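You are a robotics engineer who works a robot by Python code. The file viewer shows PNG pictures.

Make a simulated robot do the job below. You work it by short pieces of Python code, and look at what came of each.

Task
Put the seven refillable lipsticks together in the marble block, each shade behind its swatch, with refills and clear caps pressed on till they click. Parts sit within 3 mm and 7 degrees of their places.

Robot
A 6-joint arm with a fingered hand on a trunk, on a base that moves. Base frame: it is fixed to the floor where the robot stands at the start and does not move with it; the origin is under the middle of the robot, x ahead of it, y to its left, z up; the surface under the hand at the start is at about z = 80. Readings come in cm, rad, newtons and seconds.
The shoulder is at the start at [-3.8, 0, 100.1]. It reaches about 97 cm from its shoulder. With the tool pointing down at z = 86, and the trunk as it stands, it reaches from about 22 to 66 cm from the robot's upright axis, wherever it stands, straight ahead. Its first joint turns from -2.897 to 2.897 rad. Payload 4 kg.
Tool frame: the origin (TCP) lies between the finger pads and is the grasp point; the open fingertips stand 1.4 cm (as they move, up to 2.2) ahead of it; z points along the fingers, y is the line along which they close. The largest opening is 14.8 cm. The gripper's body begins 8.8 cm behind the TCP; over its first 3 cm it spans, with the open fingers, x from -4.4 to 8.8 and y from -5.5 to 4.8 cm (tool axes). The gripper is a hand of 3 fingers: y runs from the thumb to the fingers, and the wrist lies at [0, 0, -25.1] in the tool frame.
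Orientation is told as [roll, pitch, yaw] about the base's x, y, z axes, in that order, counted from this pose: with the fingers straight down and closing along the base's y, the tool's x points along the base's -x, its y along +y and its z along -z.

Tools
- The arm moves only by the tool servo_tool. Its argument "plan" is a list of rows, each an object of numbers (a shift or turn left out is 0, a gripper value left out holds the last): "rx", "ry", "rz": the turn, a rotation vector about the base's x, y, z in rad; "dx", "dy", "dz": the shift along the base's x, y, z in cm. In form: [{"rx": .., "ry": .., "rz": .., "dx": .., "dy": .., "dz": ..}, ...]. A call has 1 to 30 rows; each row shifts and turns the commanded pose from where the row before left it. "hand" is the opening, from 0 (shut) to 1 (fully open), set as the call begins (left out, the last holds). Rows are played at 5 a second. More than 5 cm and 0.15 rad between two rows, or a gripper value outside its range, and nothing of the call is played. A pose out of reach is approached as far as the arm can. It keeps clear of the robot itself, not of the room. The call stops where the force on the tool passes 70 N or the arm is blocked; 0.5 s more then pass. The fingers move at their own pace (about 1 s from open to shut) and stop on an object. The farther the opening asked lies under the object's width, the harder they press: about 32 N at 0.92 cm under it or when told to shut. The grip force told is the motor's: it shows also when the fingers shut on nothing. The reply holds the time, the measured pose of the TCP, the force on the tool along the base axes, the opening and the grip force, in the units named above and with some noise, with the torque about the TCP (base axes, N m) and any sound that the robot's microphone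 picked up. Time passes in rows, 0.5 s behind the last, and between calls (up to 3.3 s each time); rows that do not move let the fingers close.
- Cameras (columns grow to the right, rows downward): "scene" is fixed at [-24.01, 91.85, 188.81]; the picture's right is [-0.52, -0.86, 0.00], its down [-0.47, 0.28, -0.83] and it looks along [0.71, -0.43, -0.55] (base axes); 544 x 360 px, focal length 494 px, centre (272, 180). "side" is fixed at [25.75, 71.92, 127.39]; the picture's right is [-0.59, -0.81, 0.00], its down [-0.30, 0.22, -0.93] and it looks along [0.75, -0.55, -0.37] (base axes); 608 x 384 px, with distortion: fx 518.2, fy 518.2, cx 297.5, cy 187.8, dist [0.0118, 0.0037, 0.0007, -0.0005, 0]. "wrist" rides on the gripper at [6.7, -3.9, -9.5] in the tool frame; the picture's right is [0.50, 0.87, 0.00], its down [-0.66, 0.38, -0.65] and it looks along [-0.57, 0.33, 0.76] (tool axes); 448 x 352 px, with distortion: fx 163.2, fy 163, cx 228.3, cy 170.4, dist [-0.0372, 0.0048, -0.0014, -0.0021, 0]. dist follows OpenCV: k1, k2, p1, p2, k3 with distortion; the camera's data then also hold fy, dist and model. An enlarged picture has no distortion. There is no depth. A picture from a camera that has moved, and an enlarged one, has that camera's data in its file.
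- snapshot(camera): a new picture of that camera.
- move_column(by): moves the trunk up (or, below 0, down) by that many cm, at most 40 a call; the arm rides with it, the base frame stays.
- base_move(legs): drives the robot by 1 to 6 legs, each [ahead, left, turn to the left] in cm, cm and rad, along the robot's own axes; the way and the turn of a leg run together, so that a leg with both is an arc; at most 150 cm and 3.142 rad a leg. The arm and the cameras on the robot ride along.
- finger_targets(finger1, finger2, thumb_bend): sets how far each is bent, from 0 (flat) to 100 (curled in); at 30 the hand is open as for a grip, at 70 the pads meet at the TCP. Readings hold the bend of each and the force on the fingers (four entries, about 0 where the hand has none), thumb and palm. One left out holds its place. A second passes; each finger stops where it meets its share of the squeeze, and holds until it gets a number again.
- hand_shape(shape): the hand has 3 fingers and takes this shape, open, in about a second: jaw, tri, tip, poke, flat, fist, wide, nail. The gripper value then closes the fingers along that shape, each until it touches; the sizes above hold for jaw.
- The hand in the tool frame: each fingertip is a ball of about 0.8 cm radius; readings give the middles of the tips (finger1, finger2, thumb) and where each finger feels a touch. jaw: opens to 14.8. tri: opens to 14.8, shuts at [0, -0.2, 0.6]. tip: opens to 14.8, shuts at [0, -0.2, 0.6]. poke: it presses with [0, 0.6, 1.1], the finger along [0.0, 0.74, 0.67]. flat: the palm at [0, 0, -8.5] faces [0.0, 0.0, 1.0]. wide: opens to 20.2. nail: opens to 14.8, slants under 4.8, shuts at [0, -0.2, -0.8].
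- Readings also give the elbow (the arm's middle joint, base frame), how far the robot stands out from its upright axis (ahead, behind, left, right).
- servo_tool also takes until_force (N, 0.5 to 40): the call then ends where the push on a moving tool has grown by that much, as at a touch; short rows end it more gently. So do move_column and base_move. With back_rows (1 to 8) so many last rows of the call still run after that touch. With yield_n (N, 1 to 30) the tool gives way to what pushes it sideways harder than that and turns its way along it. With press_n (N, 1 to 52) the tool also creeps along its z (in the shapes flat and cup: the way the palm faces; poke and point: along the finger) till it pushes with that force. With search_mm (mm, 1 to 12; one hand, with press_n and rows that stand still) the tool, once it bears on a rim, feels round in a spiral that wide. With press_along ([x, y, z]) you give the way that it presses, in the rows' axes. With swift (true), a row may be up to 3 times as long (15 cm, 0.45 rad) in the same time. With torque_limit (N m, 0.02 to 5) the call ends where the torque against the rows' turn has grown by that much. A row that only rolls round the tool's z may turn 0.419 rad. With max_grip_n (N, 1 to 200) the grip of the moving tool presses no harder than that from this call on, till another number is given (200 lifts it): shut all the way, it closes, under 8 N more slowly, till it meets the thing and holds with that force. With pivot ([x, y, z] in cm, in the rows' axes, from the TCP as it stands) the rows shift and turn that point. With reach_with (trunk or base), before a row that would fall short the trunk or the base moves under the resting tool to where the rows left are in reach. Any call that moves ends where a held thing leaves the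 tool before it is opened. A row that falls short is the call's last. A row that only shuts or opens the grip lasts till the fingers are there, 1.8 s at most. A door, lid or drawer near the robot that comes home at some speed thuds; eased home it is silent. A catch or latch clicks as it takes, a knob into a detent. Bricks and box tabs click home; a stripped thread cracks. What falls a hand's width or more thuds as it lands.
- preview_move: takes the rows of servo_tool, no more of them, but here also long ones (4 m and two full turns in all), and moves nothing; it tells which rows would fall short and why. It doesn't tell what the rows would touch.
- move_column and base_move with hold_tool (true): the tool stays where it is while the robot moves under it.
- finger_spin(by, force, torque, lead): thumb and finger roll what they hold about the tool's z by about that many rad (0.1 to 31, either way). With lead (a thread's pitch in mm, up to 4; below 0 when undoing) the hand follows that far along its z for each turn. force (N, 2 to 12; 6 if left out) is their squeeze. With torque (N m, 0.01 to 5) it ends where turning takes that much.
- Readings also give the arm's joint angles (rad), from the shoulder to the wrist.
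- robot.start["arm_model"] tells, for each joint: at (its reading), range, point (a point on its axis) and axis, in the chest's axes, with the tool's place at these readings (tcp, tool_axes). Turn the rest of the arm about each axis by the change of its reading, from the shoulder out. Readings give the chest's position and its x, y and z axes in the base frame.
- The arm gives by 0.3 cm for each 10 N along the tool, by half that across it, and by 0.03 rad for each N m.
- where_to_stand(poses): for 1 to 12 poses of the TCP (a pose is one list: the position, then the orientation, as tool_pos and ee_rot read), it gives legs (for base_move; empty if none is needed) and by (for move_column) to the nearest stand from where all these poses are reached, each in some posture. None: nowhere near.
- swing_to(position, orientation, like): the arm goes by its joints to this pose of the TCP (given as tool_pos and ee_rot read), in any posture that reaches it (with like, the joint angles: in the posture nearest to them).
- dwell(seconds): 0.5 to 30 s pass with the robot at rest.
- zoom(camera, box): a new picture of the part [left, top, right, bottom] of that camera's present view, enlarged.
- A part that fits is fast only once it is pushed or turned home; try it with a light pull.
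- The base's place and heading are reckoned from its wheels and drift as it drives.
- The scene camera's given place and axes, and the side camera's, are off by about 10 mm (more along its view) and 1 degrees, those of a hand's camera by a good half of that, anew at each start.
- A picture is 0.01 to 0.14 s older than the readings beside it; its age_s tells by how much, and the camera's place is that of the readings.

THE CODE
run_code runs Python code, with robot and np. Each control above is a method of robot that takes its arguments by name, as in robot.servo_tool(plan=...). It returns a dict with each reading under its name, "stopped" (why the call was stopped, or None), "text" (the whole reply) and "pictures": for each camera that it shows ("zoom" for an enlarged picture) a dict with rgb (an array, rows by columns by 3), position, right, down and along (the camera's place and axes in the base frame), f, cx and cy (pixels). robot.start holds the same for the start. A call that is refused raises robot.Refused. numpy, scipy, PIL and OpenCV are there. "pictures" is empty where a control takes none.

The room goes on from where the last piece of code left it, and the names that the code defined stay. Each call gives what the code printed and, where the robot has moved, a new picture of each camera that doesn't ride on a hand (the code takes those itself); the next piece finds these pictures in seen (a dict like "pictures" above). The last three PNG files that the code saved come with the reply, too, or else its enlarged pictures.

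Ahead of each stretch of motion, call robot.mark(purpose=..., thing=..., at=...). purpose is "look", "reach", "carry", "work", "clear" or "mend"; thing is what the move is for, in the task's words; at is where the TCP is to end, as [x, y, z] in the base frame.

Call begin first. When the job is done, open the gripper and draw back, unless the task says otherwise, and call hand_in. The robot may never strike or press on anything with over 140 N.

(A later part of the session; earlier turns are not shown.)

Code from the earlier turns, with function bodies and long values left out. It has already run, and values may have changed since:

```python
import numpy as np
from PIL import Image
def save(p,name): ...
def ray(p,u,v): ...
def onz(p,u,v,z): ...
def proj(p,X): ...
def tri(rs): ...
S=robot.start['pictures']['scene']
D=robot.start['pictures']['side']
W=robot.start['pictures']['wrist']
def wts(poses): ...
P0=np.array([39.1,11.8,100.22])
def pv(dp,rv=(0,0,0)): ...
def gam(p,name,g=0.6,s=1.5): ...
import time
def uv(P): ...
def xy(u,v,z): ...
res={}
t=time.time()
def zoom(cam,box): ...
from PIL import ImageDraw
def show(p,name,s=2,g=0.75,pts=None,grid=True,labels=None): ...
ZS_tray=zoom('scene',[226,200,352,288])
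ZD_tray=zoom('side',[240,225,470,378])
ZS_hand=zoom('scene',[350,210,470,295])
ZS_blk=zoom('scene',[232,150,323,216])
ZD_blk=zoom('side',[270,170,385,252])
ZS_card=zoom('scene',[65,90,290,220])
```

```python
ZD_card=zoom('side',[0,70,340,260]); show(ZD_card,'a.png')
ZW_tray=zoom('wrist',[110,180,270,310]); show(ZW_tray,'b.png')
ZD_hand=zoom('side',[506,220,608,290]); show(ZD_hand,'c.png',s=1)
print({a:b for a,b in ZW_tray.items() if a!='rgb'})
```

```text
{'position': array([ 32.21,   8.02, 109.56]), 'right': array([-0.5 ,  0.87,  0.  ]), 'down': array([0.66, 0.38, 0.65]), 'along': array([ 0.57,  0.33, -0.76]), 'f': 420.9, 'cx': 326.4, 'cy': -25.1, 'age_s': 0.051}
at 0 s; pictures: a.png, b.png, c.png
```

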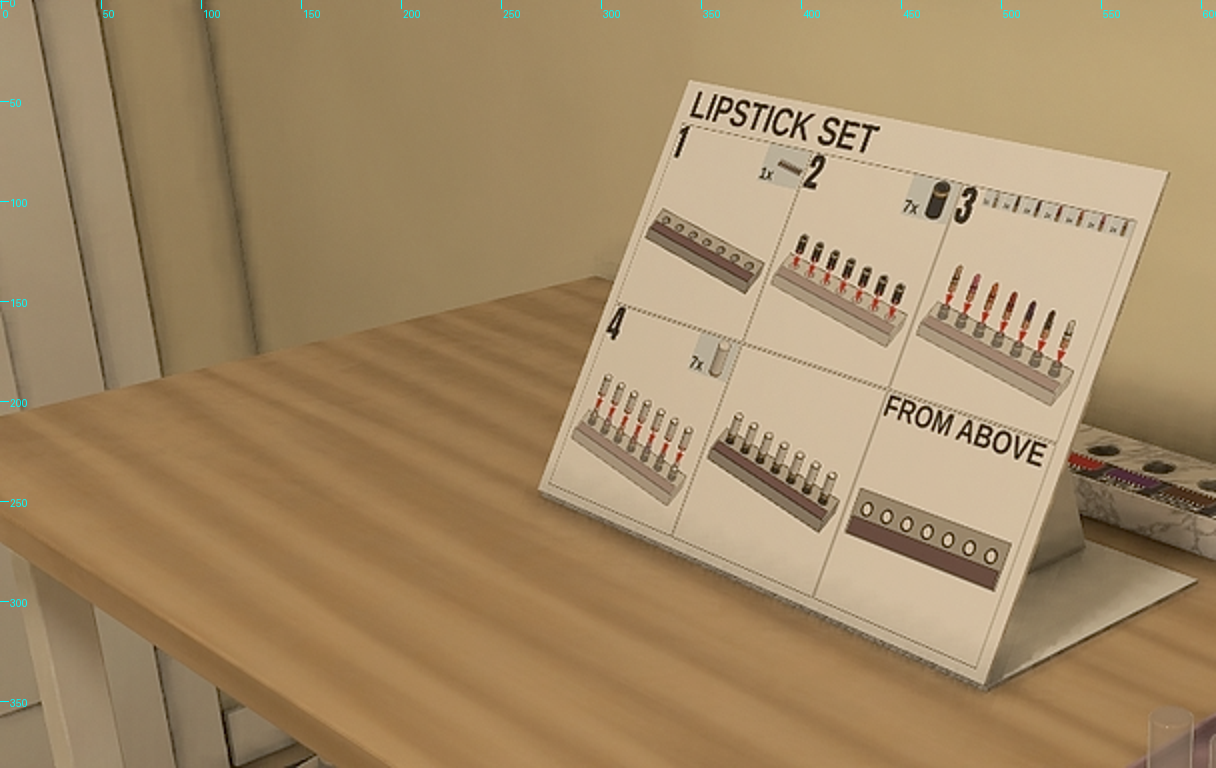

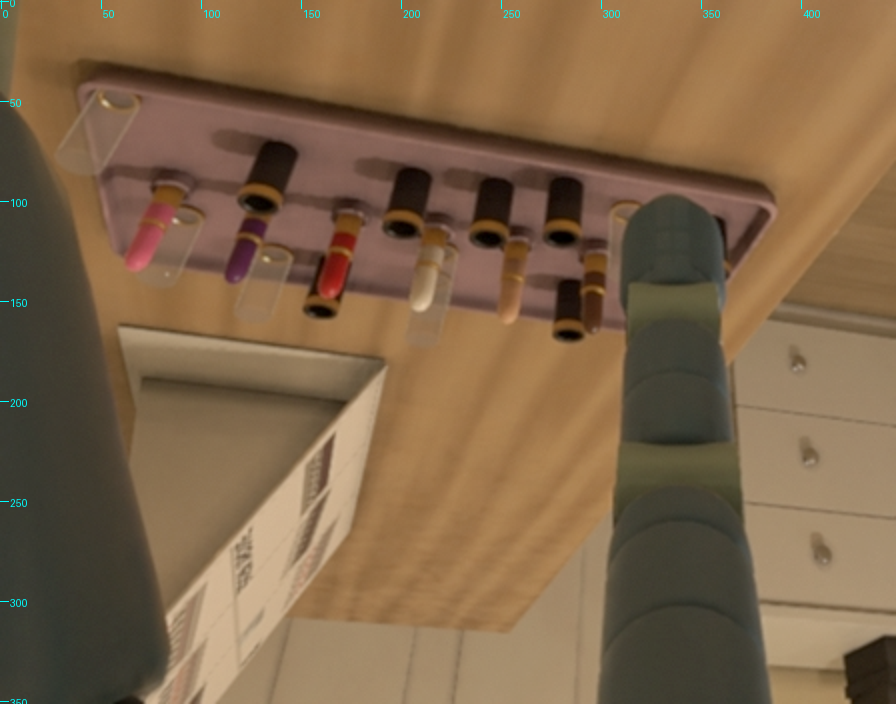

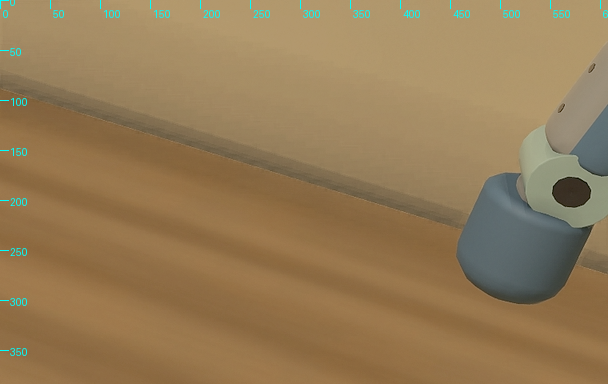

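```python
from scipy.optimize import least_squares
from scipy.spatial.transform import Rotation as Rot
obs=[]
def add(cam,p,d,s=2):
    for n,(X,Y) in d.items(): obs.append((cam,p,n,X/s-.5,Y/s-.5))
add('S',ZS_tray,dict(c1=(359.5,535),c2=(555.5,435),c3=(599.5,372),c4=(672,313),c5=(798.5,232),c6=(299.5,336),c7=(540,152),
 k1=(159.5,453),k2=(454,532),k3=(428.5,278),k4=(493,318),k5=(599,173),k6=(731,150),k7=(963,233),
 orange=(290,432),cocoa=(384,371),nude=(474,310),balm=(562,254),red=(646,199),plum=(726,146),pink=(804,94)))
add('D',ZD_tray,dict(c1=(458,520),c2=(682.5,397),c3=(717,330),c4=(785,267),c5=(905.5,186),c6=(339,304),c7=(583.5,120),
 k1=(169.5,456),k2=(562,533),k3=(467,264),k4=(553,303),k5=(638.5,162),k6=(780,138),k7=(1068,204),
 orange=(351.5,395),cocoa=(459,326),nude=(556,261),balm=(646,202),red=(728,149),plum=(804,98),pink=(874,52)))
add('W',ZW_tray,dict(c2=(563,239),c3=(489,240),c4=(404,228),c5=(259,204),c6=(569,334),c7=(321,311),k7=(119,100),k6=(185,215),k5=(274,255),
 pink=(134,263),plum=(234,275),red=(329,289),balm=(421,303),nude=(509,315),cocoa=(593,326),pl2=(119,325),pl1=(386,361),T1=(511,631)))
add('S',ZS_blk,dict(h1=(808,316),h2=(712,264),h3=(617,214),h4=(525,165),bft=(780,400),bbt=(930,315),bfb=(779,465),pl2=(652,467),pl1=(252,701),ea=(465,384)))
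add('D',ZD_blk,dict(h1=(879,268),h2=(723,218),h3=(576,171),h4=(434,127),bft=(863,354),bbt=(1050,263),bfb=(861,459),pl2=(677,464),pl1=(128,751),ea=(385,380)))
add('S',ZS_card,dict(ct1=(1039,270),ct2=(678,96),cb2=(562,431),T1=(39,360),T2=(595,147)))
add('D',ZD_card,dict(ct1=(1167,172),ct2=(689,80),cb2=(539,490),T2=(595,276)))
add('S',ZS_hand,dict(f2=(211,358),f1=(546,641),f3=(666,346)))
add('D',ZD_hand,dict(f2=(520,252)),s=1)
ft=np.array(robot.start['fingertips']); Rt0=np.diag([-1,1,-1.])
known={n:P0+Rt0@ft[i] for i,n in enumerate(['f1','f2','f3'])}
names=sorted({o[2] for o in obs}-set(known))
def corr(p,c):
    R=Rot.from_rotvec(c[3:6]).as_matrix(); q=dict(p)
    q['position']=np.array(p['position'])+c[:3]
    for k in ('right','down','along'): q[k]=R@np.array(p[k])
    return q
X0=np.array([tri([ray(o[1],o[3],o[4]) for o in obs if o[2]==n])[0] for n in names])
ci={'S':0,'D':1,'W':2}
def unpack(x):
    C=x[:18].reshape(3,6); X=dict(zip(names,x[18:].reshape(-1,3))); X.update(known); return C,X
def resid(x):
    C,X=unpack(x); r=[]
    for cam,p,n,u,v in obs:
        e=proj(corr(p,C[ci[cam]]),X[n])[0]-[u,v]; r+=list(e/(2.5 if n[0]=='f' else 0.7))
    for i,k in enumerate((1,1,.55)):
        r+=list(C[i,:3]/(1.0*k))+list(C[i,3:]/(0.012*k))
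    for g in (['c%d'%i for i in range(1,8)],['k%d'%i for i in range(1,8)],['orange','cocoa','nude','balm','red','plum','pink'],['h1','h2','h3','h4','bft','bbt']):
        z=np.array([X[n][2] for n in g]); r+=list((z-z.mean())/0.03)
    r+=[(X['T1'][2]-80)/.5,(X['T1'][2]-X['T2'][2])/.05,(X['bfb'][2]-X['T1'][2]-.05)/.1,(X['pl1'][2]-X['T1'][2]-.1)/.1,(X['ct1'][2]-X['ct2'][2])/.05]
    r+=list((X['bft'][:2]-X['bfb'][:2])/.05)
    return np.array(r)
sol=least_squares(resid,np.r_[np.zeros(18),X0.ravel()],loss='soft_l1')
C,X=unpack(sol.x); print(C[:,:3],np.degrees(C[:,3:]),np.sqrt(np.mean(sol.fun**2)))
for n in names: print(n,X[n])
CS,CD=C[0].copy(),C[1].copy()
```

```text
[[ 0.32 -1.37 -0.27]
 [-1.03  0.56  1.25]
 [ 0.87 -0.15 -1.18]] [[ 0.13  0.14 -0.87]
 [-0.45  0.19  0.17]
 [-0.18  0.14 -0.1 ]] 0.47583578893057704
T1 [176.08  66.54  80.15]
T2 [189.8    7.19  80.16]
balm [78.98 19.28 85.46]
bbt [103.25  -7.11  82.89]
bfb [101.64   0.39  80.18]
bft [101.68   0.42  82.89]
c1 [70.99 33.6  83.87]
c2 [71.72 24.39 83.87]
c3 [73.8  20.94 83.87]
c4 [75.18 16.54 83.87]
c5 [76.59  9.26 83.87]
c6 [81.82 29.73 83.87]
c7 [86.56 15.25 83.87]
cb2 [139.54  32.33  80.86]
cocoa [76.76 28.96 85.45]
ct1 [102.48   8.77 106.5 ]
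ct2 [143.01  17.83 106.5 ]
ea [111.29   7.27  80.47]
h1 [105.44  -3.42  82.89]
h2 [110.11  -2.41  82.89]
h3 [114.72  -1.37  82.89]
h4 [119.35  -0.3   82.89]
k1 [81.88 36.13 80.74]
k2 [72.   28.75 80.74]
k3 [85.31 21.55 80.74]
k4 [81.72 20.7  80.74]
k5 [87.31 11.65 80.74]
k6 [85.57  5.95 80.74]
k7 [75.88  1.02 80.75]
nude [77.91 24.12 85.46]
orange [75.7  33.79 85.45]
pink [82.34  4.81 85.45]
pl1 [99.51 22.74 80.26]
pl2 [103.63   4.39  80.35]
plum [81.2   9.64 85.45]
red [80.08 14.46 85.45]
at 0 s; pictures: none, as the robot has not moved
```

```python
ZS_sh=zoom('scene',[80,170,290,360]); show(ZS_sh,'a.png')
ZD_sh=zoom('side',[0,190,300,384]); show(ZD_sh,'b.png')
th=np.radians(12.95); U=np.array([np.cos(th),np.sin(th),0]); V=np.array([-np.sin(th),np.cos(th),0])
E0=X['T1']*[1,1,0]-150*U
for n in names: print(n,uv(X[n]),X[n][2].round(2))
Sc=corr(S,CS); Dc=corr(D,CD)
def onv(p,u,v,vv):
    o,d=ray(p,u,v); t=((E0+vv*V-o)@V)/(d@V); return o+t*d
for nm,(a,b) in dict(shelfback=(521,29),shelfback_low=(521,36),bracket=(461,63)).items():
    P=onv(Sc,a,b,-61.5); print(nm,uv(P),P[2])
zsh=onv(Sc,521,29,-61.5)[2]
for a,b in ((477,53),(250,0)):
    P=onz(Sc,a,b,zsh); print('shelf front',uv(P))
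print('back corner',uv(onz(Sc,482,263,80.15)), 'robot',uv((0,0)))
for k,(a,b) in dict(bin=(330,255),bin2=(345,278),dress=(247,243),dress2=(287,243),pouf=(345,230),corner=(371,87)).items():
    P=onz(W,a,b,80.15 if k=='corner' else 0); print(k,P,uv(P))
```

```text
T1 [150.   0.] 80.15
T2 [150.07 -60.91] 80.16
balm [ 44.78 -24.3 ] 85.46
bbt [ 62.52 -55.46] 82.89
bfb [ 62.63 -47.78] 80.18
bft [ 62.67 -47.76] 82.89
c1 [40.2  -8.56] 83.87
c2 [ 38.84 -17.69] 83.87
c3 [ 40.1  -21.52] 83.87
c4 [ 40.46 -26.12] 83.87
c5 [ 40.2  -33.52] 83.87
c6 [ 49.89 -14.75] 83.87
c7 [ 51.26 -29.92] 83.87
cb2 [106.72 -25.16] 80.86
cocoa [ 44.79 -14.37] 85.45
ct1 [ 65.33 -39.81] 106.5
ct2 [106.86 -40.07] 106.5
ea [ 73.58 -43.24] 80.47
h1 [ 65.48 -52.35] 82.89
h2 [ 70.25 -52.41] 82.89
h3 [ 74.98 -52.43] 82.89
h4 [ 79.73 -52.43] 82.89
k1 [51.38 -8.52] 80.74
k2 [ 40.09 -13.5 ] 80.74
k3 [ 51.45 -23.51] 80.74
k4 [ 47.76 -23.53] 80.74
k5 [ 51.19 -33.6 ] 80.74
k6 [ 48.21 -38.76] 80.74
k7 [ 37.67 -41.4 ] 80.75
nude [ 44.82 -19.34] 85.46
orange [44.84 -9.42] 85.45
pink [ 44.81 -39.16] 85.45
pl1 [ 65.56 -25.53] 80.26
pl2 [ 65.47 -44.33] 80.35
plum [ 44.78 -34.19] 85.45
red [ 44.77 -29.25] 85.45
shelfback [  3.88 -61.5 ] 151.87792068728336
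shelfback_low [  3.42 -61.5 ] 150.24266046682428
bracket [ 17.  -61.5] 139.7320913899693
shelf front [  3.47 -37.36]
shelf front [ 72.   -33.58]
back corner [ -4.31 -60.21] robot [-36.51 -25.39]
bin [192.48 300.84   0.  ] [218.49 224.66]
bin2 [262.21 449.19   0.  ] [319.69 353.62]
dress [222.45 149.89   0.  ] [213.87  70.84]
dress2 [193.85 202.12   0.  ] [197.7  128.15]
pouf [127.63 246.17   0.  ] [143.04 185.92]
corner [25.88 32.44 80.15] [-4.03  0.42]
at 0 s; pictures: a.png, b.png
```

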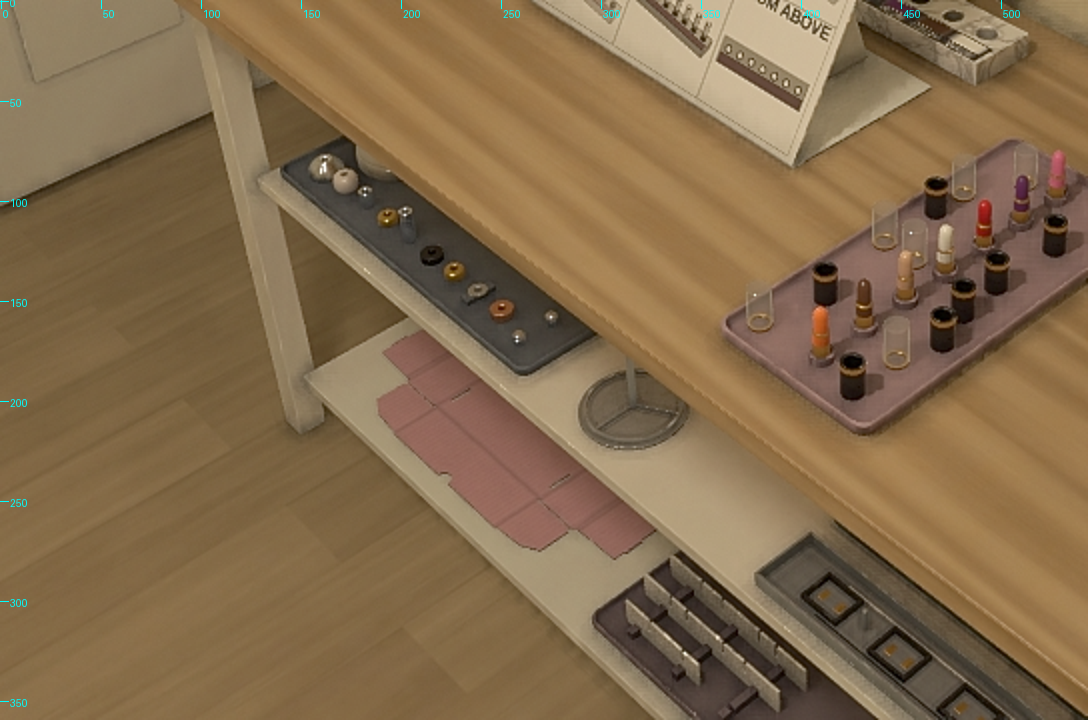

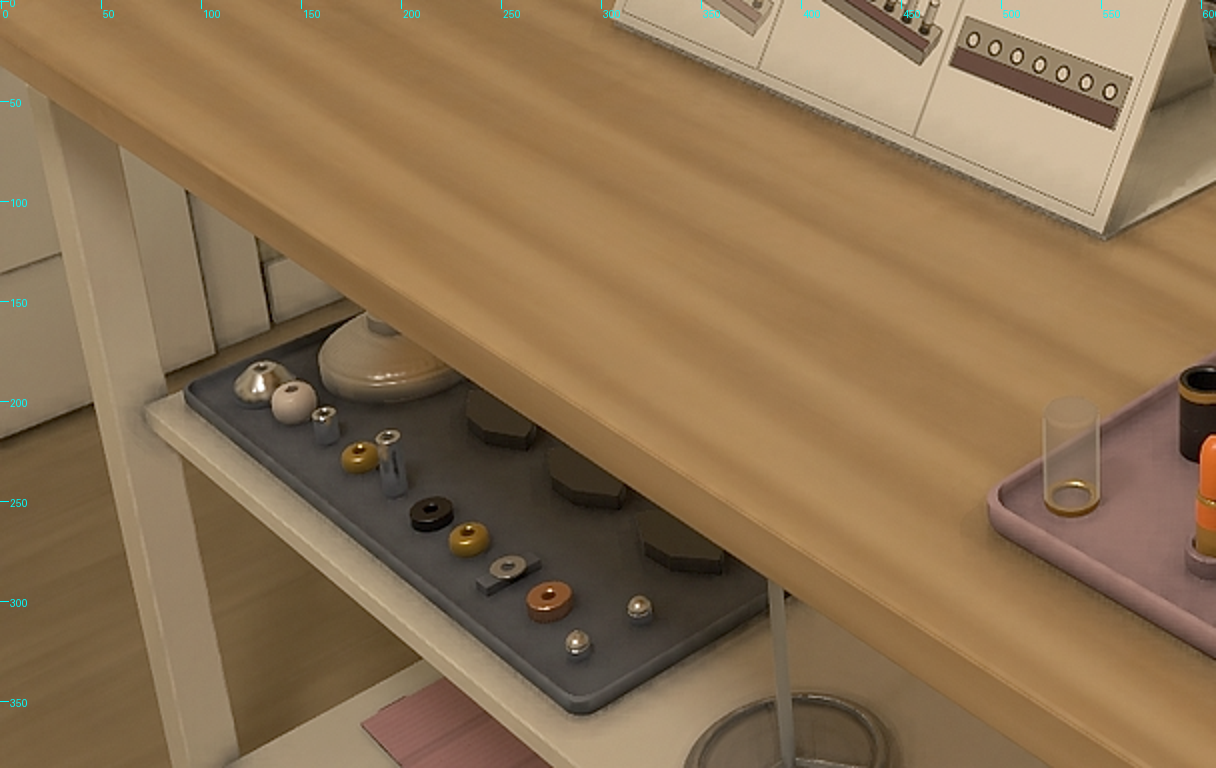

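```python
def h(X,s=2): return X[0]/s-.5,X[1]/s-.5
a=corr(ZS_sh,CS); b=corr(ZD_sh,CD)
P,e=tri([ray(a,*h((260,179))),ray(b,*h((146,405)))]); print('mid shelf',uv(P),P[2],e)
for q in ((302,432),(288,422),(324,420)):
    P=onz(a,*h(q),0); print('leg foot',uv(P))
for vv in (-4,-5,-6,-7):
    P=onv(a,*h((305,376)),vv); P2=onv(a,*h((665,712)),vv); print('low shelf',uv(P),P[2],uv(P2),P2[2])
for q in ((845,527),(1088,700),(400,170)):
    print('edge',uv(onz(a,*h(q),80.15)))
```

```text
mid shelf [144.14  -7.3 ] 45.723122607178716 [0.07296140168972934, 0.07296140168973575]
leg foot [147.71  -6.44]
leg foot [150.78  -6.06]
leg foot [147.59  -9.81]
low shelf [136.42  -4.  ] 19.903601754281254 [64.38 -4.  ] 20.85354264608415
low shelf [138.85  -5.  ] 17.56459520128314 [65.82 -5.  ] 18.527712183373808
low shelf [141.29  -6.  ] 15.225588648285026 [67.26 -6.  ] 16.201881720663437
low shelf [143.73  -7.  ] 12.886582095286855 [68.7 -7. ] 13.876051257953037
edge [30.77  1.54]
edge [8.09 0.45]
edge [91.79  0.87]
at 0 s; pictures: none, as the robot has not moved
```

```python
robot.mark(purpose='reach',thing='lipstick cases on the tray',at=[76,22,100])
r=robot.move_column(by=15); print(r['text'])
```

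```text
time: 2.4
tool_pos: [38.73, 11.93, 115.19]
ee_rot: [0.0, -0.002, 0.0]
contact_force: [-0.3, -0.2, -0.2]
wrist_torque: [-0.03, -0.04, 0.02]
grip_width: 14.79
gripper_force: 0.0
shape: jaw
bend: [30.0, 30.0, 30.0]
finger forces: [0.0, 0.1, 0.0, 0.0, 0.0, 0.0]
fingertips: [[7.08, 4.11, 0.55], [-7.11, 4.09, 0.57], [-0.07, -8.22, 0.62]]
joint angles: [-0.304, 0.051, 0.0, 1.866, -0.033, 1.127, -1.253]
elbow: [7.48, 1.64, 151.78]
trunk travel left (down, up): [-30.0, 1.7]
robot x, y, heading: [-0.04, 0.43, 0.001]
stands out: [47.0, 26.0, 34.5, 26.0]
chest position: [-4.72, -0.03, 115.34]
chest axes: [[0.995, 0.0, -0.0998], [0.0, 1.0, 0.0], [0.0998, 0.0, 0.995]]
at 2 s; pictures: scene, side
```

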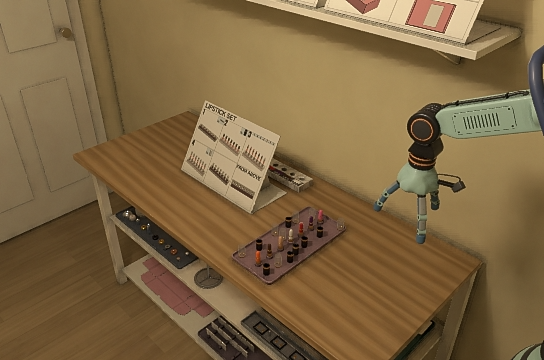

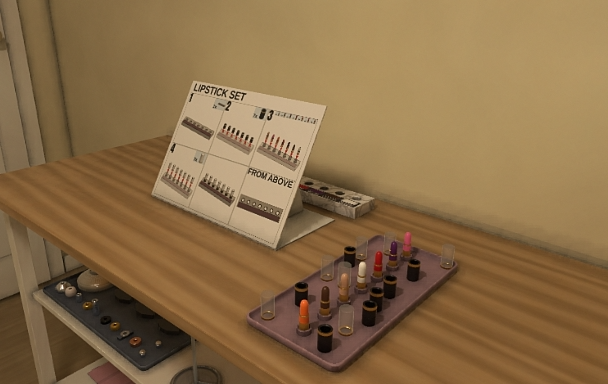

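```python
def legs_for(start,wps):
    x,y,hd=start; L=[]
    for (X_,Y_,H) in wps:
        d=np.array([X_-x,Y_-y]); c,s=np.cos(hd),np.sin(hd); db=np.array([c*d[0]+s*d[1],-s*d[0]+c*d[1]]); t=H-hd
        M=np.eye(2) if abs(t)<1e-6 else np.array([[np.sin(t),-(1-np.cos(t))],[1-np.cos(t),np.sin(t)]])/t
        a=np.linalg.solve(M,db); L.append([float(a[0]),float(a[1]),float(t)]); x,y,hd=X_,Y_,H
    return L
H=th+np.radians(8)
wps=[(*xy(-35,14,0)[:2],H*0.6),(*xy(-16,30,0)[:2],H),(*xy(81.3,25,0)[:2],H)]
L=legs_for(r['robot x, y, heading'],wps); print(wps,L)
r=robot.base_move(legs=L); print(r['text'])
```

```text
[(np.float64(-7.351560851954881), np.float64(38.72624786800509), np.float64(0.21938788697568723)), (np.float64(7.579582430840499), np.float64(58.577216616875624), np.float64(0.36564647829281205)), (np.float64(103.52535763937296), np.float64(75.50938185448649), np.float64(0.36564647829281205))] [[-3.061816205262817, 38.94538008969618, 0.21838788697568723], [20.039032942064026, 14.71523766940284, 0.14625859131712482], [95.65721758375446, -18.49288306712222, 0.0]]
time: 12.4
tool_pos: [137.38, 99.85, 115.16]
ee_rot: [0.0, 0.0, 0.37]
contact_force: [0.3, 0.1, 0.5]
wrist_torque: [-0.01, 0.02, -0.01]
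grip_width: 14.79
gripper_force: 0.0
shape: jaw
bend: [30.0, 30.0, 30.0]
finger forces: [0.0, 0.0, 0.0, 0.0, 0.1, 0.0]
fingertips: [[7.08, 4.11, 0.55], [-7.11, 4.09, 0.57], [-0.07, -8.22, 0.62]]
joint angles: [-0.302, 0.052, 0.0, 1.864, -0.033, 1.127, -1.255]
elbow: [111.49, 79.07, 151.64]
trunk travel left (down, up): [-29.8, 1.8]
robot x, y, heading: [105.2, 74.61, 0.375]
stands out: [47.4, 26.0, 34.5, 26.0]
chest position: [100.79, 73.09, 115.46]
chest axes: [[0.9272, 0.3602, -0.1025], [-0.3621, 0.9321, 0.0002], [0.0956, 0.0369, 0.9947]]
at 12 s; pictures: scene, side
```

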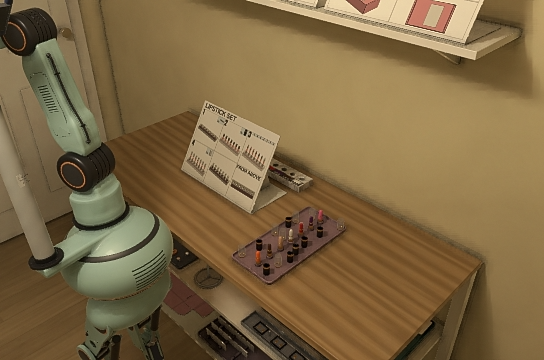

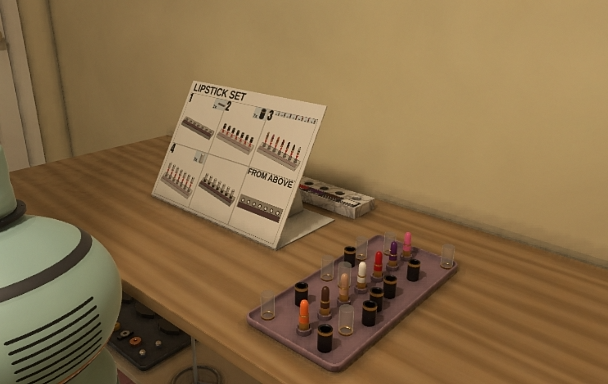

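```python
print(uv(r['robot x, y, heading']),np.degrees(r['robot x, y, heading'][2]-th))
Za=zoom('scene',[0,120,260,360]); show(Za,'a.png')
Zb=zoom('side',[0,150,330,384]); show(Zb,'b.png',s=1.5)
rw=robot.snapshot(camera='wrist'); show(rw['pictures']['wrist'],'c.png')
```

```text
[82.73 23.75] 8.535917317405872
at 12 s; pictures: a.png, b.png, c.png
```

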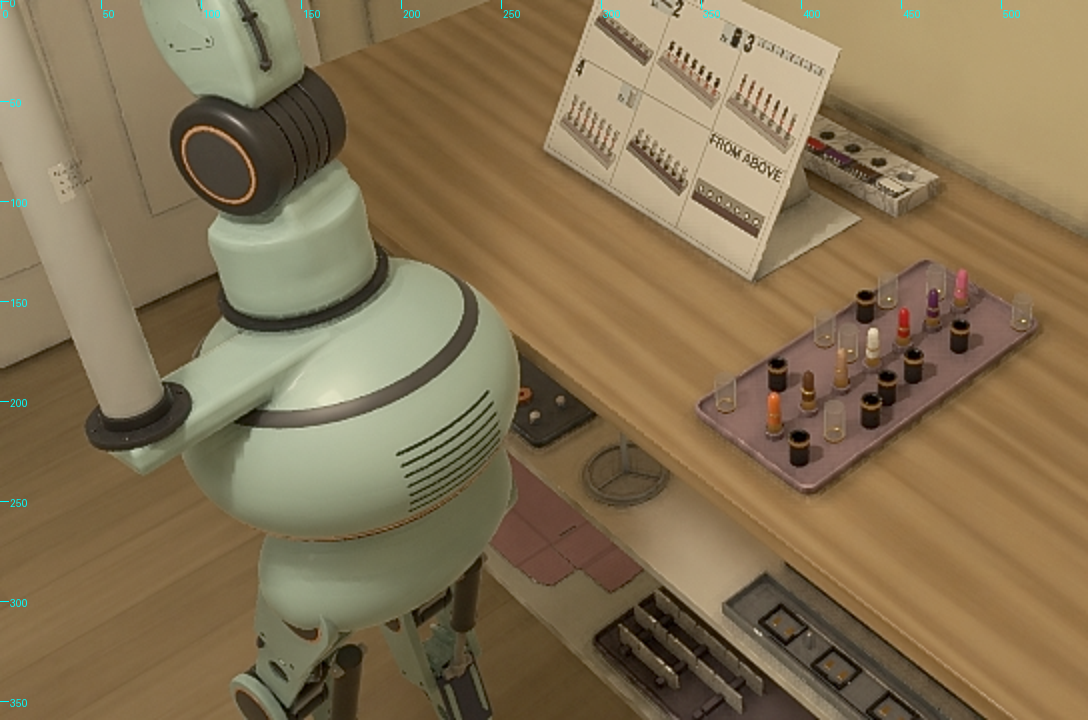

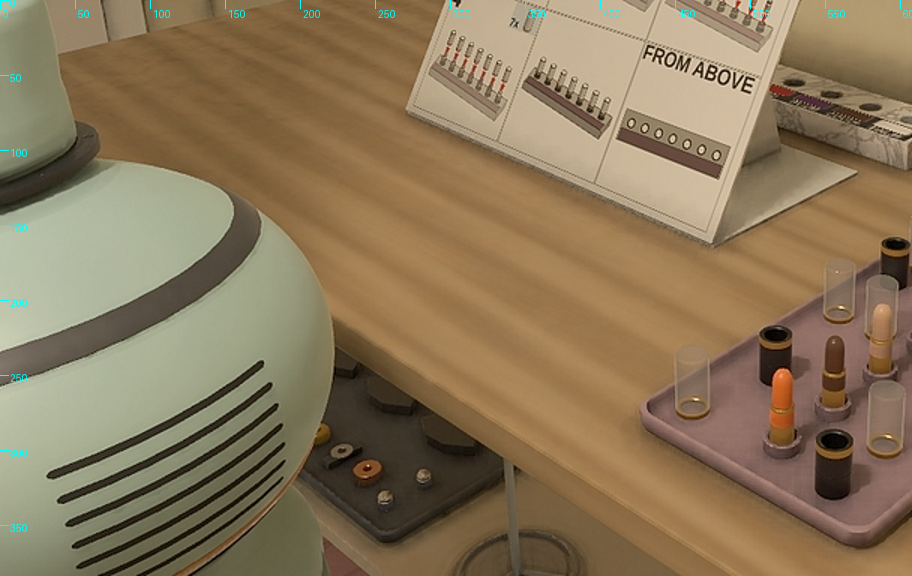

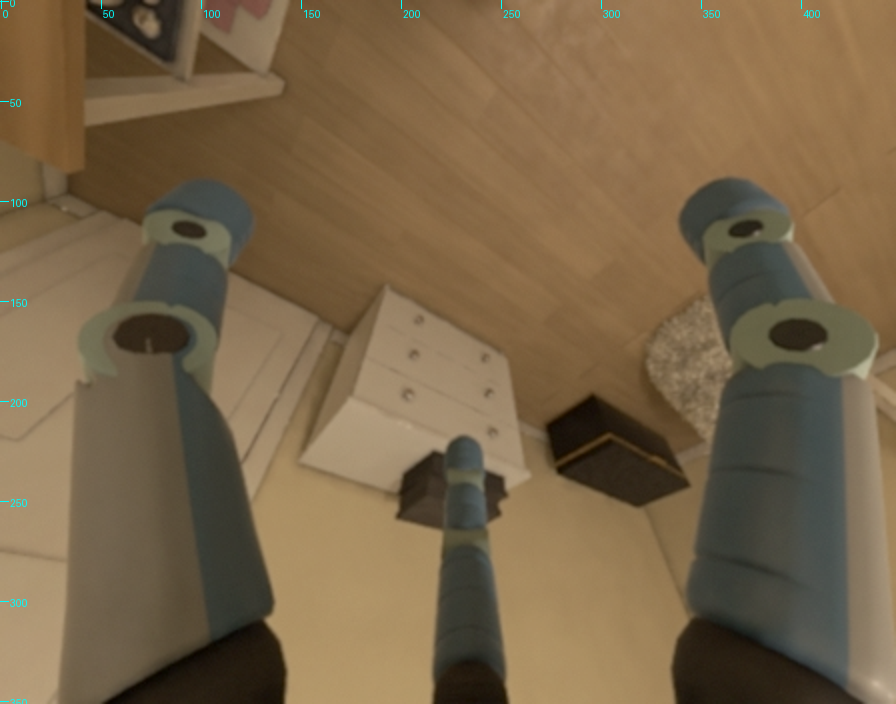

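```python
base=np.array(r['robot x, y, heading'])
def stand_of(q,base):
    x,y,hd=base
    for a,l,t in q['legs']:
        M=np.eye(2) if abs(t)<1e-6 else np.array([[np.sin(t),-(1-np.cos(t))],[1-np.cos(t),np.sin(t)]])/t
        d=M@[a,l]; x+=np.cos(hd)*d[0]-np.sin(hd)*d[1]; y+=np.sin(hd)*d[0]+np.cos(hd)*d[1]; hd+=t
    return x,y,hd
res={}
for u in np.arange(40,125,5.0):
  for v in (-44,-46,-48,-50,-52.4):
    P=xy(u,v,84.6)
    q=robot.where_to_stand(poses=[[*map(float,P),0,0,float(th-np.pi)]])
    if q['legs'] is not None:
        x,y,hd=stand_of(q,base); a=uv((x,y))
        k=(round(float(a[0]),1),round(float(a[1]),1),round(float(np.degrees(hd-th))),q['by'])
        res.setdefault(k,[]).append((u,v,float(np.hypot(x-P[0],y-P[1]).round(1))))
for k,vv in sorted(res.items(),key=lambda kv:kv[0][1]):
    if k[1]>-30: print(k,min(x[1] for x in vv),max(x[2] for x in vv),len(vv))
```

```text
(181.8, -29.6, 39, -10.0) -52.4 70.5 7
(67.9, 21.5, 9, -10.0) -46 69.9 5
(67.9, 21.5, 9, 0.0) -46 68.0 6
(75.3, 22.6, 9, 0.0) -46 68.6 2
(75.3, 22.6, 24, 0.0) -46 68.8 1
(128.3, 23.0, 9, -10.0) -46 69.5 3
(128.3, 23.0, 9, 0.0) -44 67.5 1
(82.7, 23.7, 9, 0.0) -44 68.1 3
(82.7, 23.7, 39, 0.0) -44 68.9 1
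(37.1, 24.5, 9, -10.0) -44 68.5 1
at 12 s; pictures: scene, side
```

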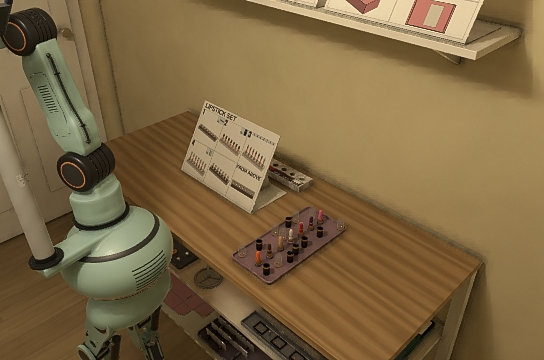

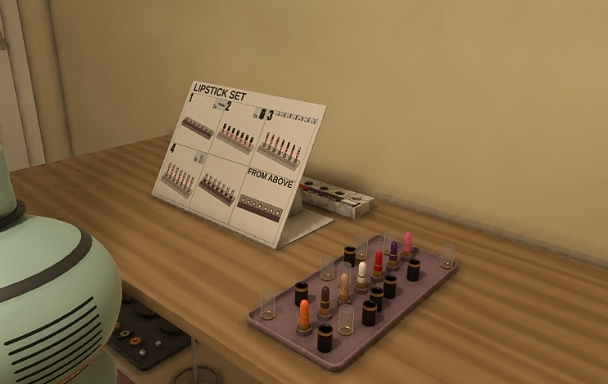

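```python
Wp=rw['pictures']['wrist']
P=onz(Wp,*h((85,171)),80.15); print('T1',uv(P))
P=onz(Wp,*h((84,5)),80.15); print('edge',uv(P))
P=onz(Wp,*h((283,90)),0); print('foot',uv(P))
AM=robot.start['arm_model']
def fk(q,chest,axes):
    pts=[np.array(p,float) for p in AM['point']]; ax=[np.array(a,float) for a in AM['axis']]
    T=np.eye(4); out=[]
    for i in range(7):
        out.append(T[:3,:3]@pts[i]+T[:3,3])
        if i==2: continue
        R=Rot.from_rotvec(ax[i]/np.linalg.norm(ax[i])*(q[i]-AM['at'][i])).as_matrix()
        M=np.eye(4); M[:3,:3]=R; M[:3,3]=pts[i]-R@pts[i]; T=T@M
    tcp=T[:3,:3]@np.array(AM['tcp'])+T[:3,3]; Rt=T[:3,:3]@np.array(AM['tool_axes']).T
    A=np.array(axes).T; c=np.array(chest)
    return [c+A@p for p in out],c+A@tcp,A@Rt
o,t_,R_=fk(r['joint angles'],r['chest position'],r['chest axes']); print(np.array(o),t_,R_, uv(o[1]))
print(proj(Sc,np.array(o)))
```

```text
T1 [150.56   5.  ]
edge [132.07   4.46]
foot [151.03  -2.3 ]
[[101.97  73.55  98.49]
 [103.57  74.17 115.15]
 [105.1   74.95 126.25]
 [111.59  79.11 151.58]
 [120.67  86.37 150.28]
 [137.1   99.81 140.2 ]
 [137.1   99.82 133.21]] [137.11  99.85 115.14] [[-0.93 -0.36  0.  ]
 [-0.36  0.93  0.  ]
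 [-0.    0.   -1.  ]] [81.05 23.68]
[[ 95.93 216.71]
 [ 80.26 167.13]
 [ 66.89 130.26]
 [ 19.26  32.04]
 [-16.14  32.53]
 [-65.21  61.45]
 [-55.89  85.28]]
at 12 s; pictures: none, as the robot has not moved
```

```python
R0=np.diag([-1.,1,-1])
def Rof(rd): return Rot.from_euler('xyz',rd['ee_rot']).as_matrix()@R0
def Rthumb(ang_deg,tilt_deg=0):
    # thumb direction as an angle in the table's frame; tilt>0 points the fingers away from the thumb's side
    psi=th+np.radians(ang_deg)+np.pi/2
    R=Rot.from_euler('z',psi).as_matrix()@R0
    return R@Rot.from_euler('x',-np.radians(tilt_deg)).as_matrix()
def rows_from(P,Rs):
    rows=[]
    for i in range(1,len(P)):
        d=P[i]-P[i-1]; w=Rot.from_matrix(Rs[i]@Rs[i-1].T).as_rotvec()
        rows.append(dict(dx=float(d[0]),dy=float(d[1]),dz=float(d[2]),rx=float(w[0]),ry=float(w[1]),rz=float(w[2])))
    return rows
def prof(n,a=0.2):
    t=(np.arange(n)+.5)/n; v=np.minimum(1,np.minimum(t,1-t)/a+0.1); s=np.r_[0,np.cumsum(v)]; return s/s[-1]
cur=r
p0=np.array(cur['tool_pos']); Rc=Rof(cur); sh=o[1]
pe=xy(42,-8,99)
a0=np.arctan2(*(p0-sh)[[1,0]]); a1=np.arctan2(*(pe-sh)[[1,0]]); r0=np.hypot(*(p0-sh)[:2]); r1=np.hypot(*(pe-sh)[:2])
s=prof(30,0.13); dpsi=(th+np.radians(60)+np.pi/2-2*np.pi)-cur['ee_rot'][2]
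P=[np.array([sh[0]+(r0+(r1-r0)*k**2)*np.cos(a0+(a1-a0)*k),sh[1]+(r0+(r1-r0)*k**2)*np.sin(a0+(a1-a0)*k),p0[2]+(pe[2]-p0[2])*k**2]) for k in s]
Rs=[Rot.from_euler('z',dpsi*k).as_matrix()@Rc for k in s]
rows=rows_from(P,Rs)
print(np.degrees([a0,a1,dpsi]),r0,r1,max(np.linalg.norm(np.diff(P,axis=0),axis=1)),max(abs(q['rz']) for q in rows))
print(robot.preview_move(plan=rows)['text'],pe); print(Rthumb(90,10),V)
```

```text
[  37.22 -127.99 -218.25] 42.455146860186446 50.283682643884724 5.3993809559882715 0.14159138424622442
every row is in reach
fingertips at the last pose, as now bent (base frame): [[78.0, 28.4, 98.4], [64.4, 32.6, 98.4], [74.8, 42.3, 98.4]] [72.62 34.54 99.  ]
[[ 0.97  0.22  0.04]
 [ 0.22 -0.96 -0.17]
 [ 0.    0.17 -0.98]] [-0.22  0.97  0.  ]
at 12 s; pictures: scene, side
```

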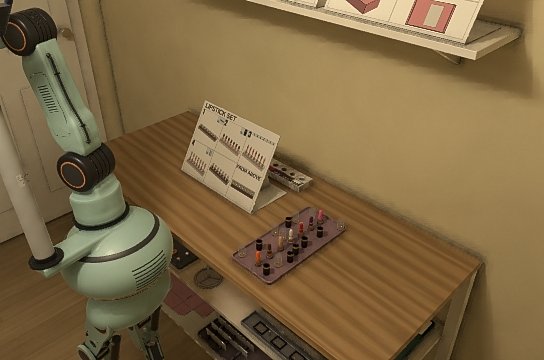

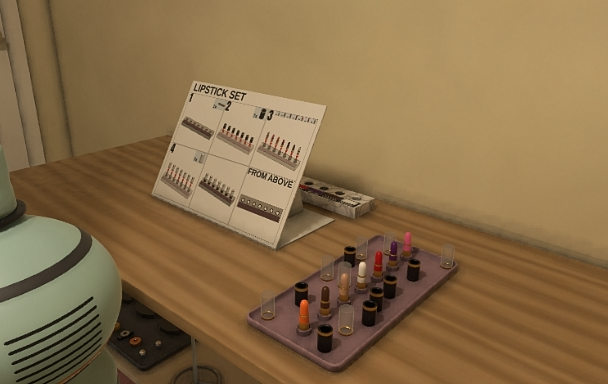

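```python
kk=np.linspace(0,1,400)
f=lambda k:np.array([sh[0]+(r0+(r1-r0)*k**3-8*k*(1-k))*np.cos(a0+(a1-a0)*k),sh[1]+(r0+(r1-r0)*k**3-8*k*(1-k))*np.sin(a0+(a1-a0)*k),p0[2]+(pe[2]-p0[2])*k**2])
Q=np.array([f(k) for k in kk]); Ls=np.r_[0,np.cumsum(np.linalg.norm(np.diff(Q,axis=0),axis=1))]
s=prof(30,0.14); P=[f(np.interp(k*Ls[-1],Ls,kk)) for k in s]
Rs=[Rot.from_euler('z',dpsi*k).as_matrix()@Rc for k in s]
rows=rows_from(P,Rs)
print(max(np.linalg.norm(np.diff(P,axis=0),axis=1)),max(abs(q['rz']) for q in rows))
robot.mark(purpose='reach',thing='lipstick case',at=[float(x) for x in pe])
r=robot.servo_tool(plan=rows,hand=0.25); print(r['text'])
rw=robot.snapshot(camera='wrist'); show(rw['pictures']['wrist'],'c.png')
```

```text
4.743354295957252 0.14315067486068636
time: 18.9
tool_pos: [72.18, 34.56, 99.04]
ee_rot: [-0.002, -0.006, 2.847]
contact_force: [0.1, 0.7, -0.8]
wrist_torque: [0.0, 0.03, -0.01]
grip_width: 3.57
gripper_force: 0.0
shape: jaw
bend: [60.0, 60.0, 60.0]
finger forces: [0.0, 0.1, 0.0, 0.0, 0.1, 0.0]
fingertips: [[2.24, 1.33, 0.6], [-2.31, 1.33, 0.56], [0.02, -2.68, 0.61]]
joint angles: [2.616, 0.635, 0.0, 1.782, 0.063, 0.813, -0.426]
elbow: [90.4, 55.19, 145.16]
joints allow a turn about the tool's z of: [3.316, -2.443]
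trunk travel left (down, up): [-29.8, 1.8]
robot x, y, heading: [105.16, 74.6, 0.375]
stands out: [26.0, 51.7, 34.5, 32.0]
chest position: [100.77, 72.92, 115.48]
chest axes: [[0.9273, 0.3603, -0.1013], [-0.3621, 0.9321, 0.0], [0.0944, 0.0367, 0.9949]]
at 19 s; pictures: scene, side, c.png
```

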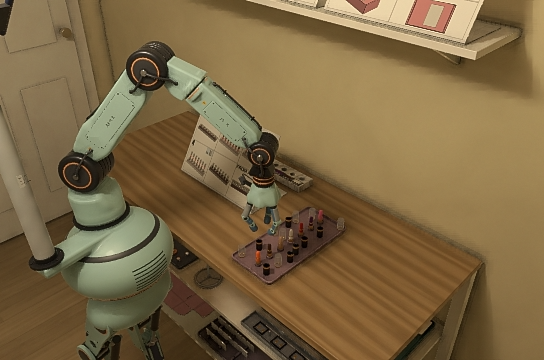

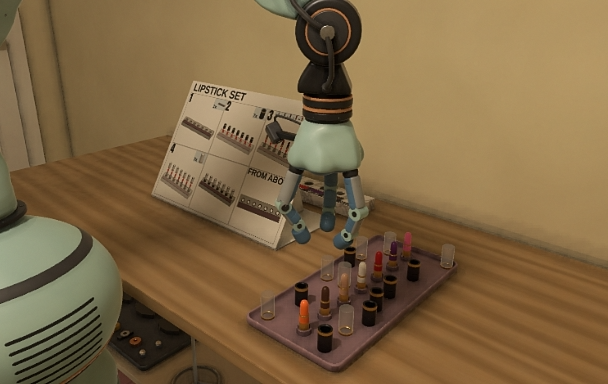

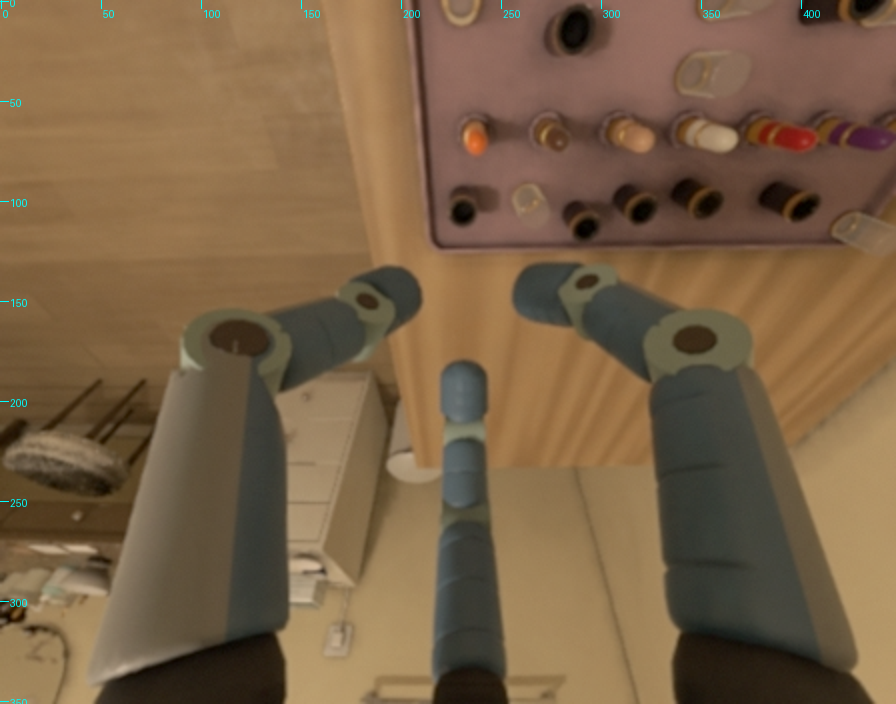

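```python
r1_=r
ZW1=zoom('wrist',[200,0,350,125]); show(ZW1,'a.png')
ZW2=zoom('wrist',[310,0,448,128]); show(ZW2,'b.png')
ZD_h2=zoom('side',[255,110,400,255]); show(ZD_h2,'c.png')
ZS_h2=zoom('scene',[215,165,310,245])
for p in (ZW1,ZW2): print(p['f'],p['cx'],p['cy'],p['position'])
```

```text
428.6 92.3 471.7 [ 79.73  36.42 108.49]
408.9 -178.7 459.5 [ 79.73  36.42 108.49]
at 19 s; pictures: a.png, b.png, c.png
```

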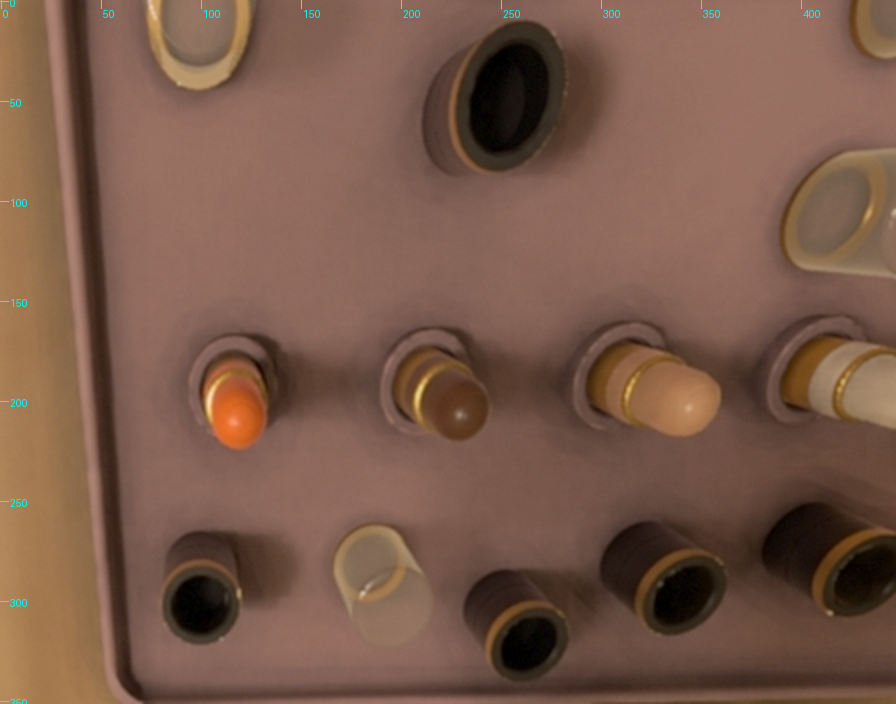

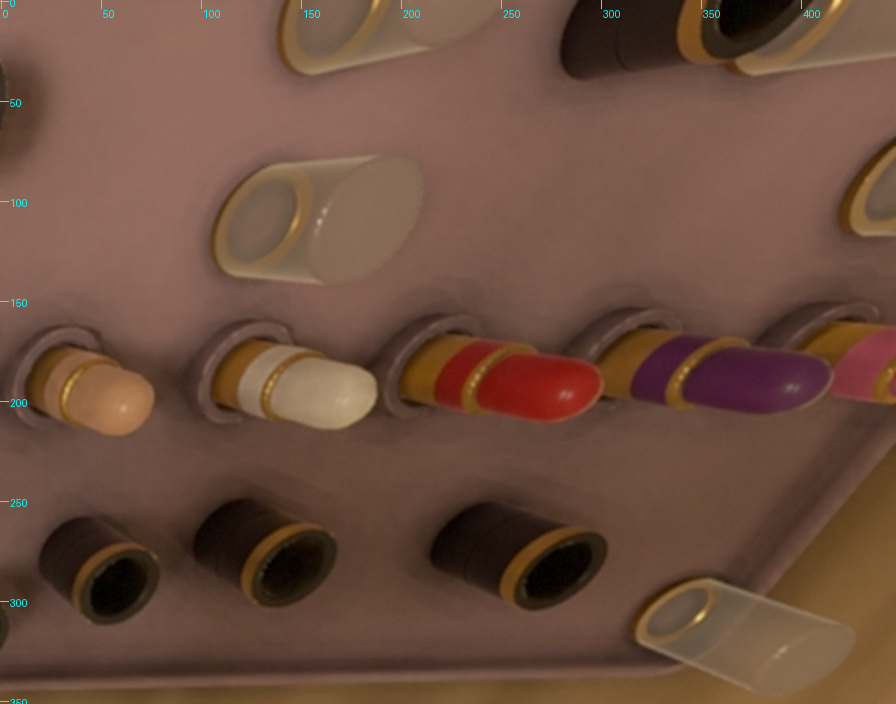

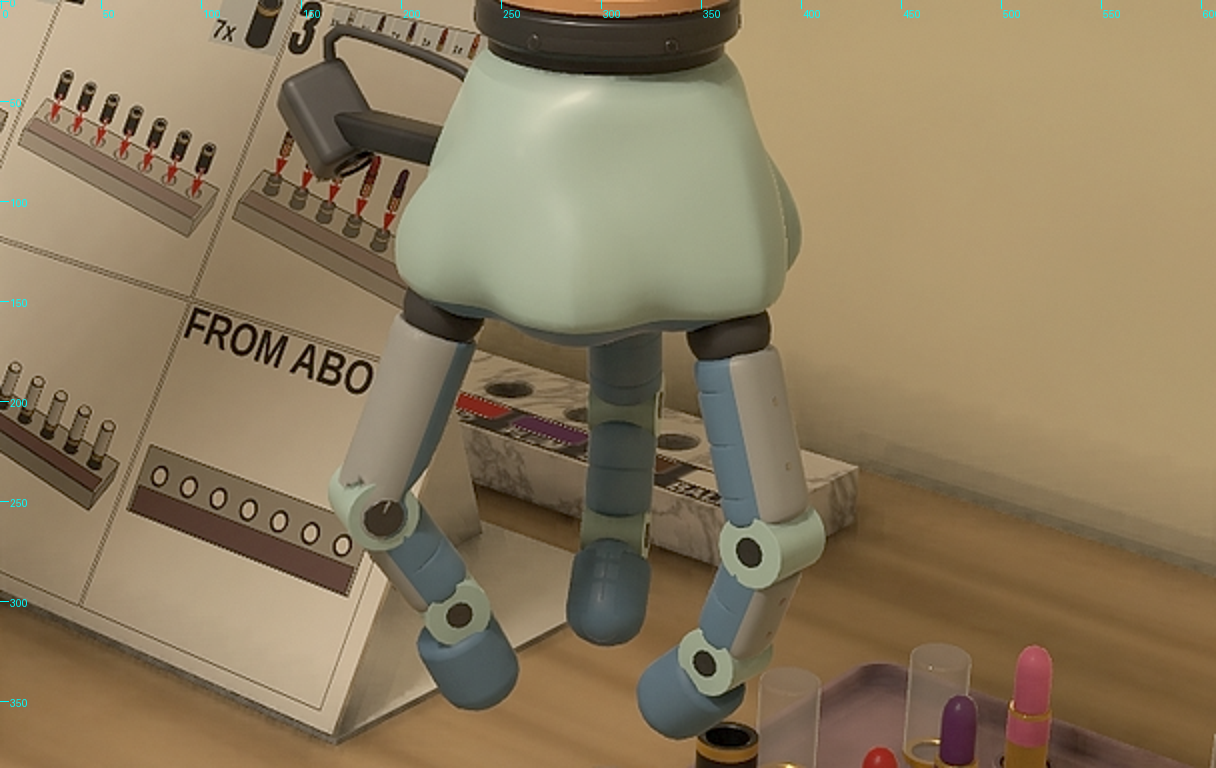

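```python
show(ZS_h2,'a.png')
ZS_arm=zoom('scene',[110,30,300,190]); show(ZS_arm,'b.png')
ZW3=zoom('wrist',[160,110,310,230]); show(ZW3,'c.png')
```

```text
at 19 s; pictures: a.png, b.png, c.png
```

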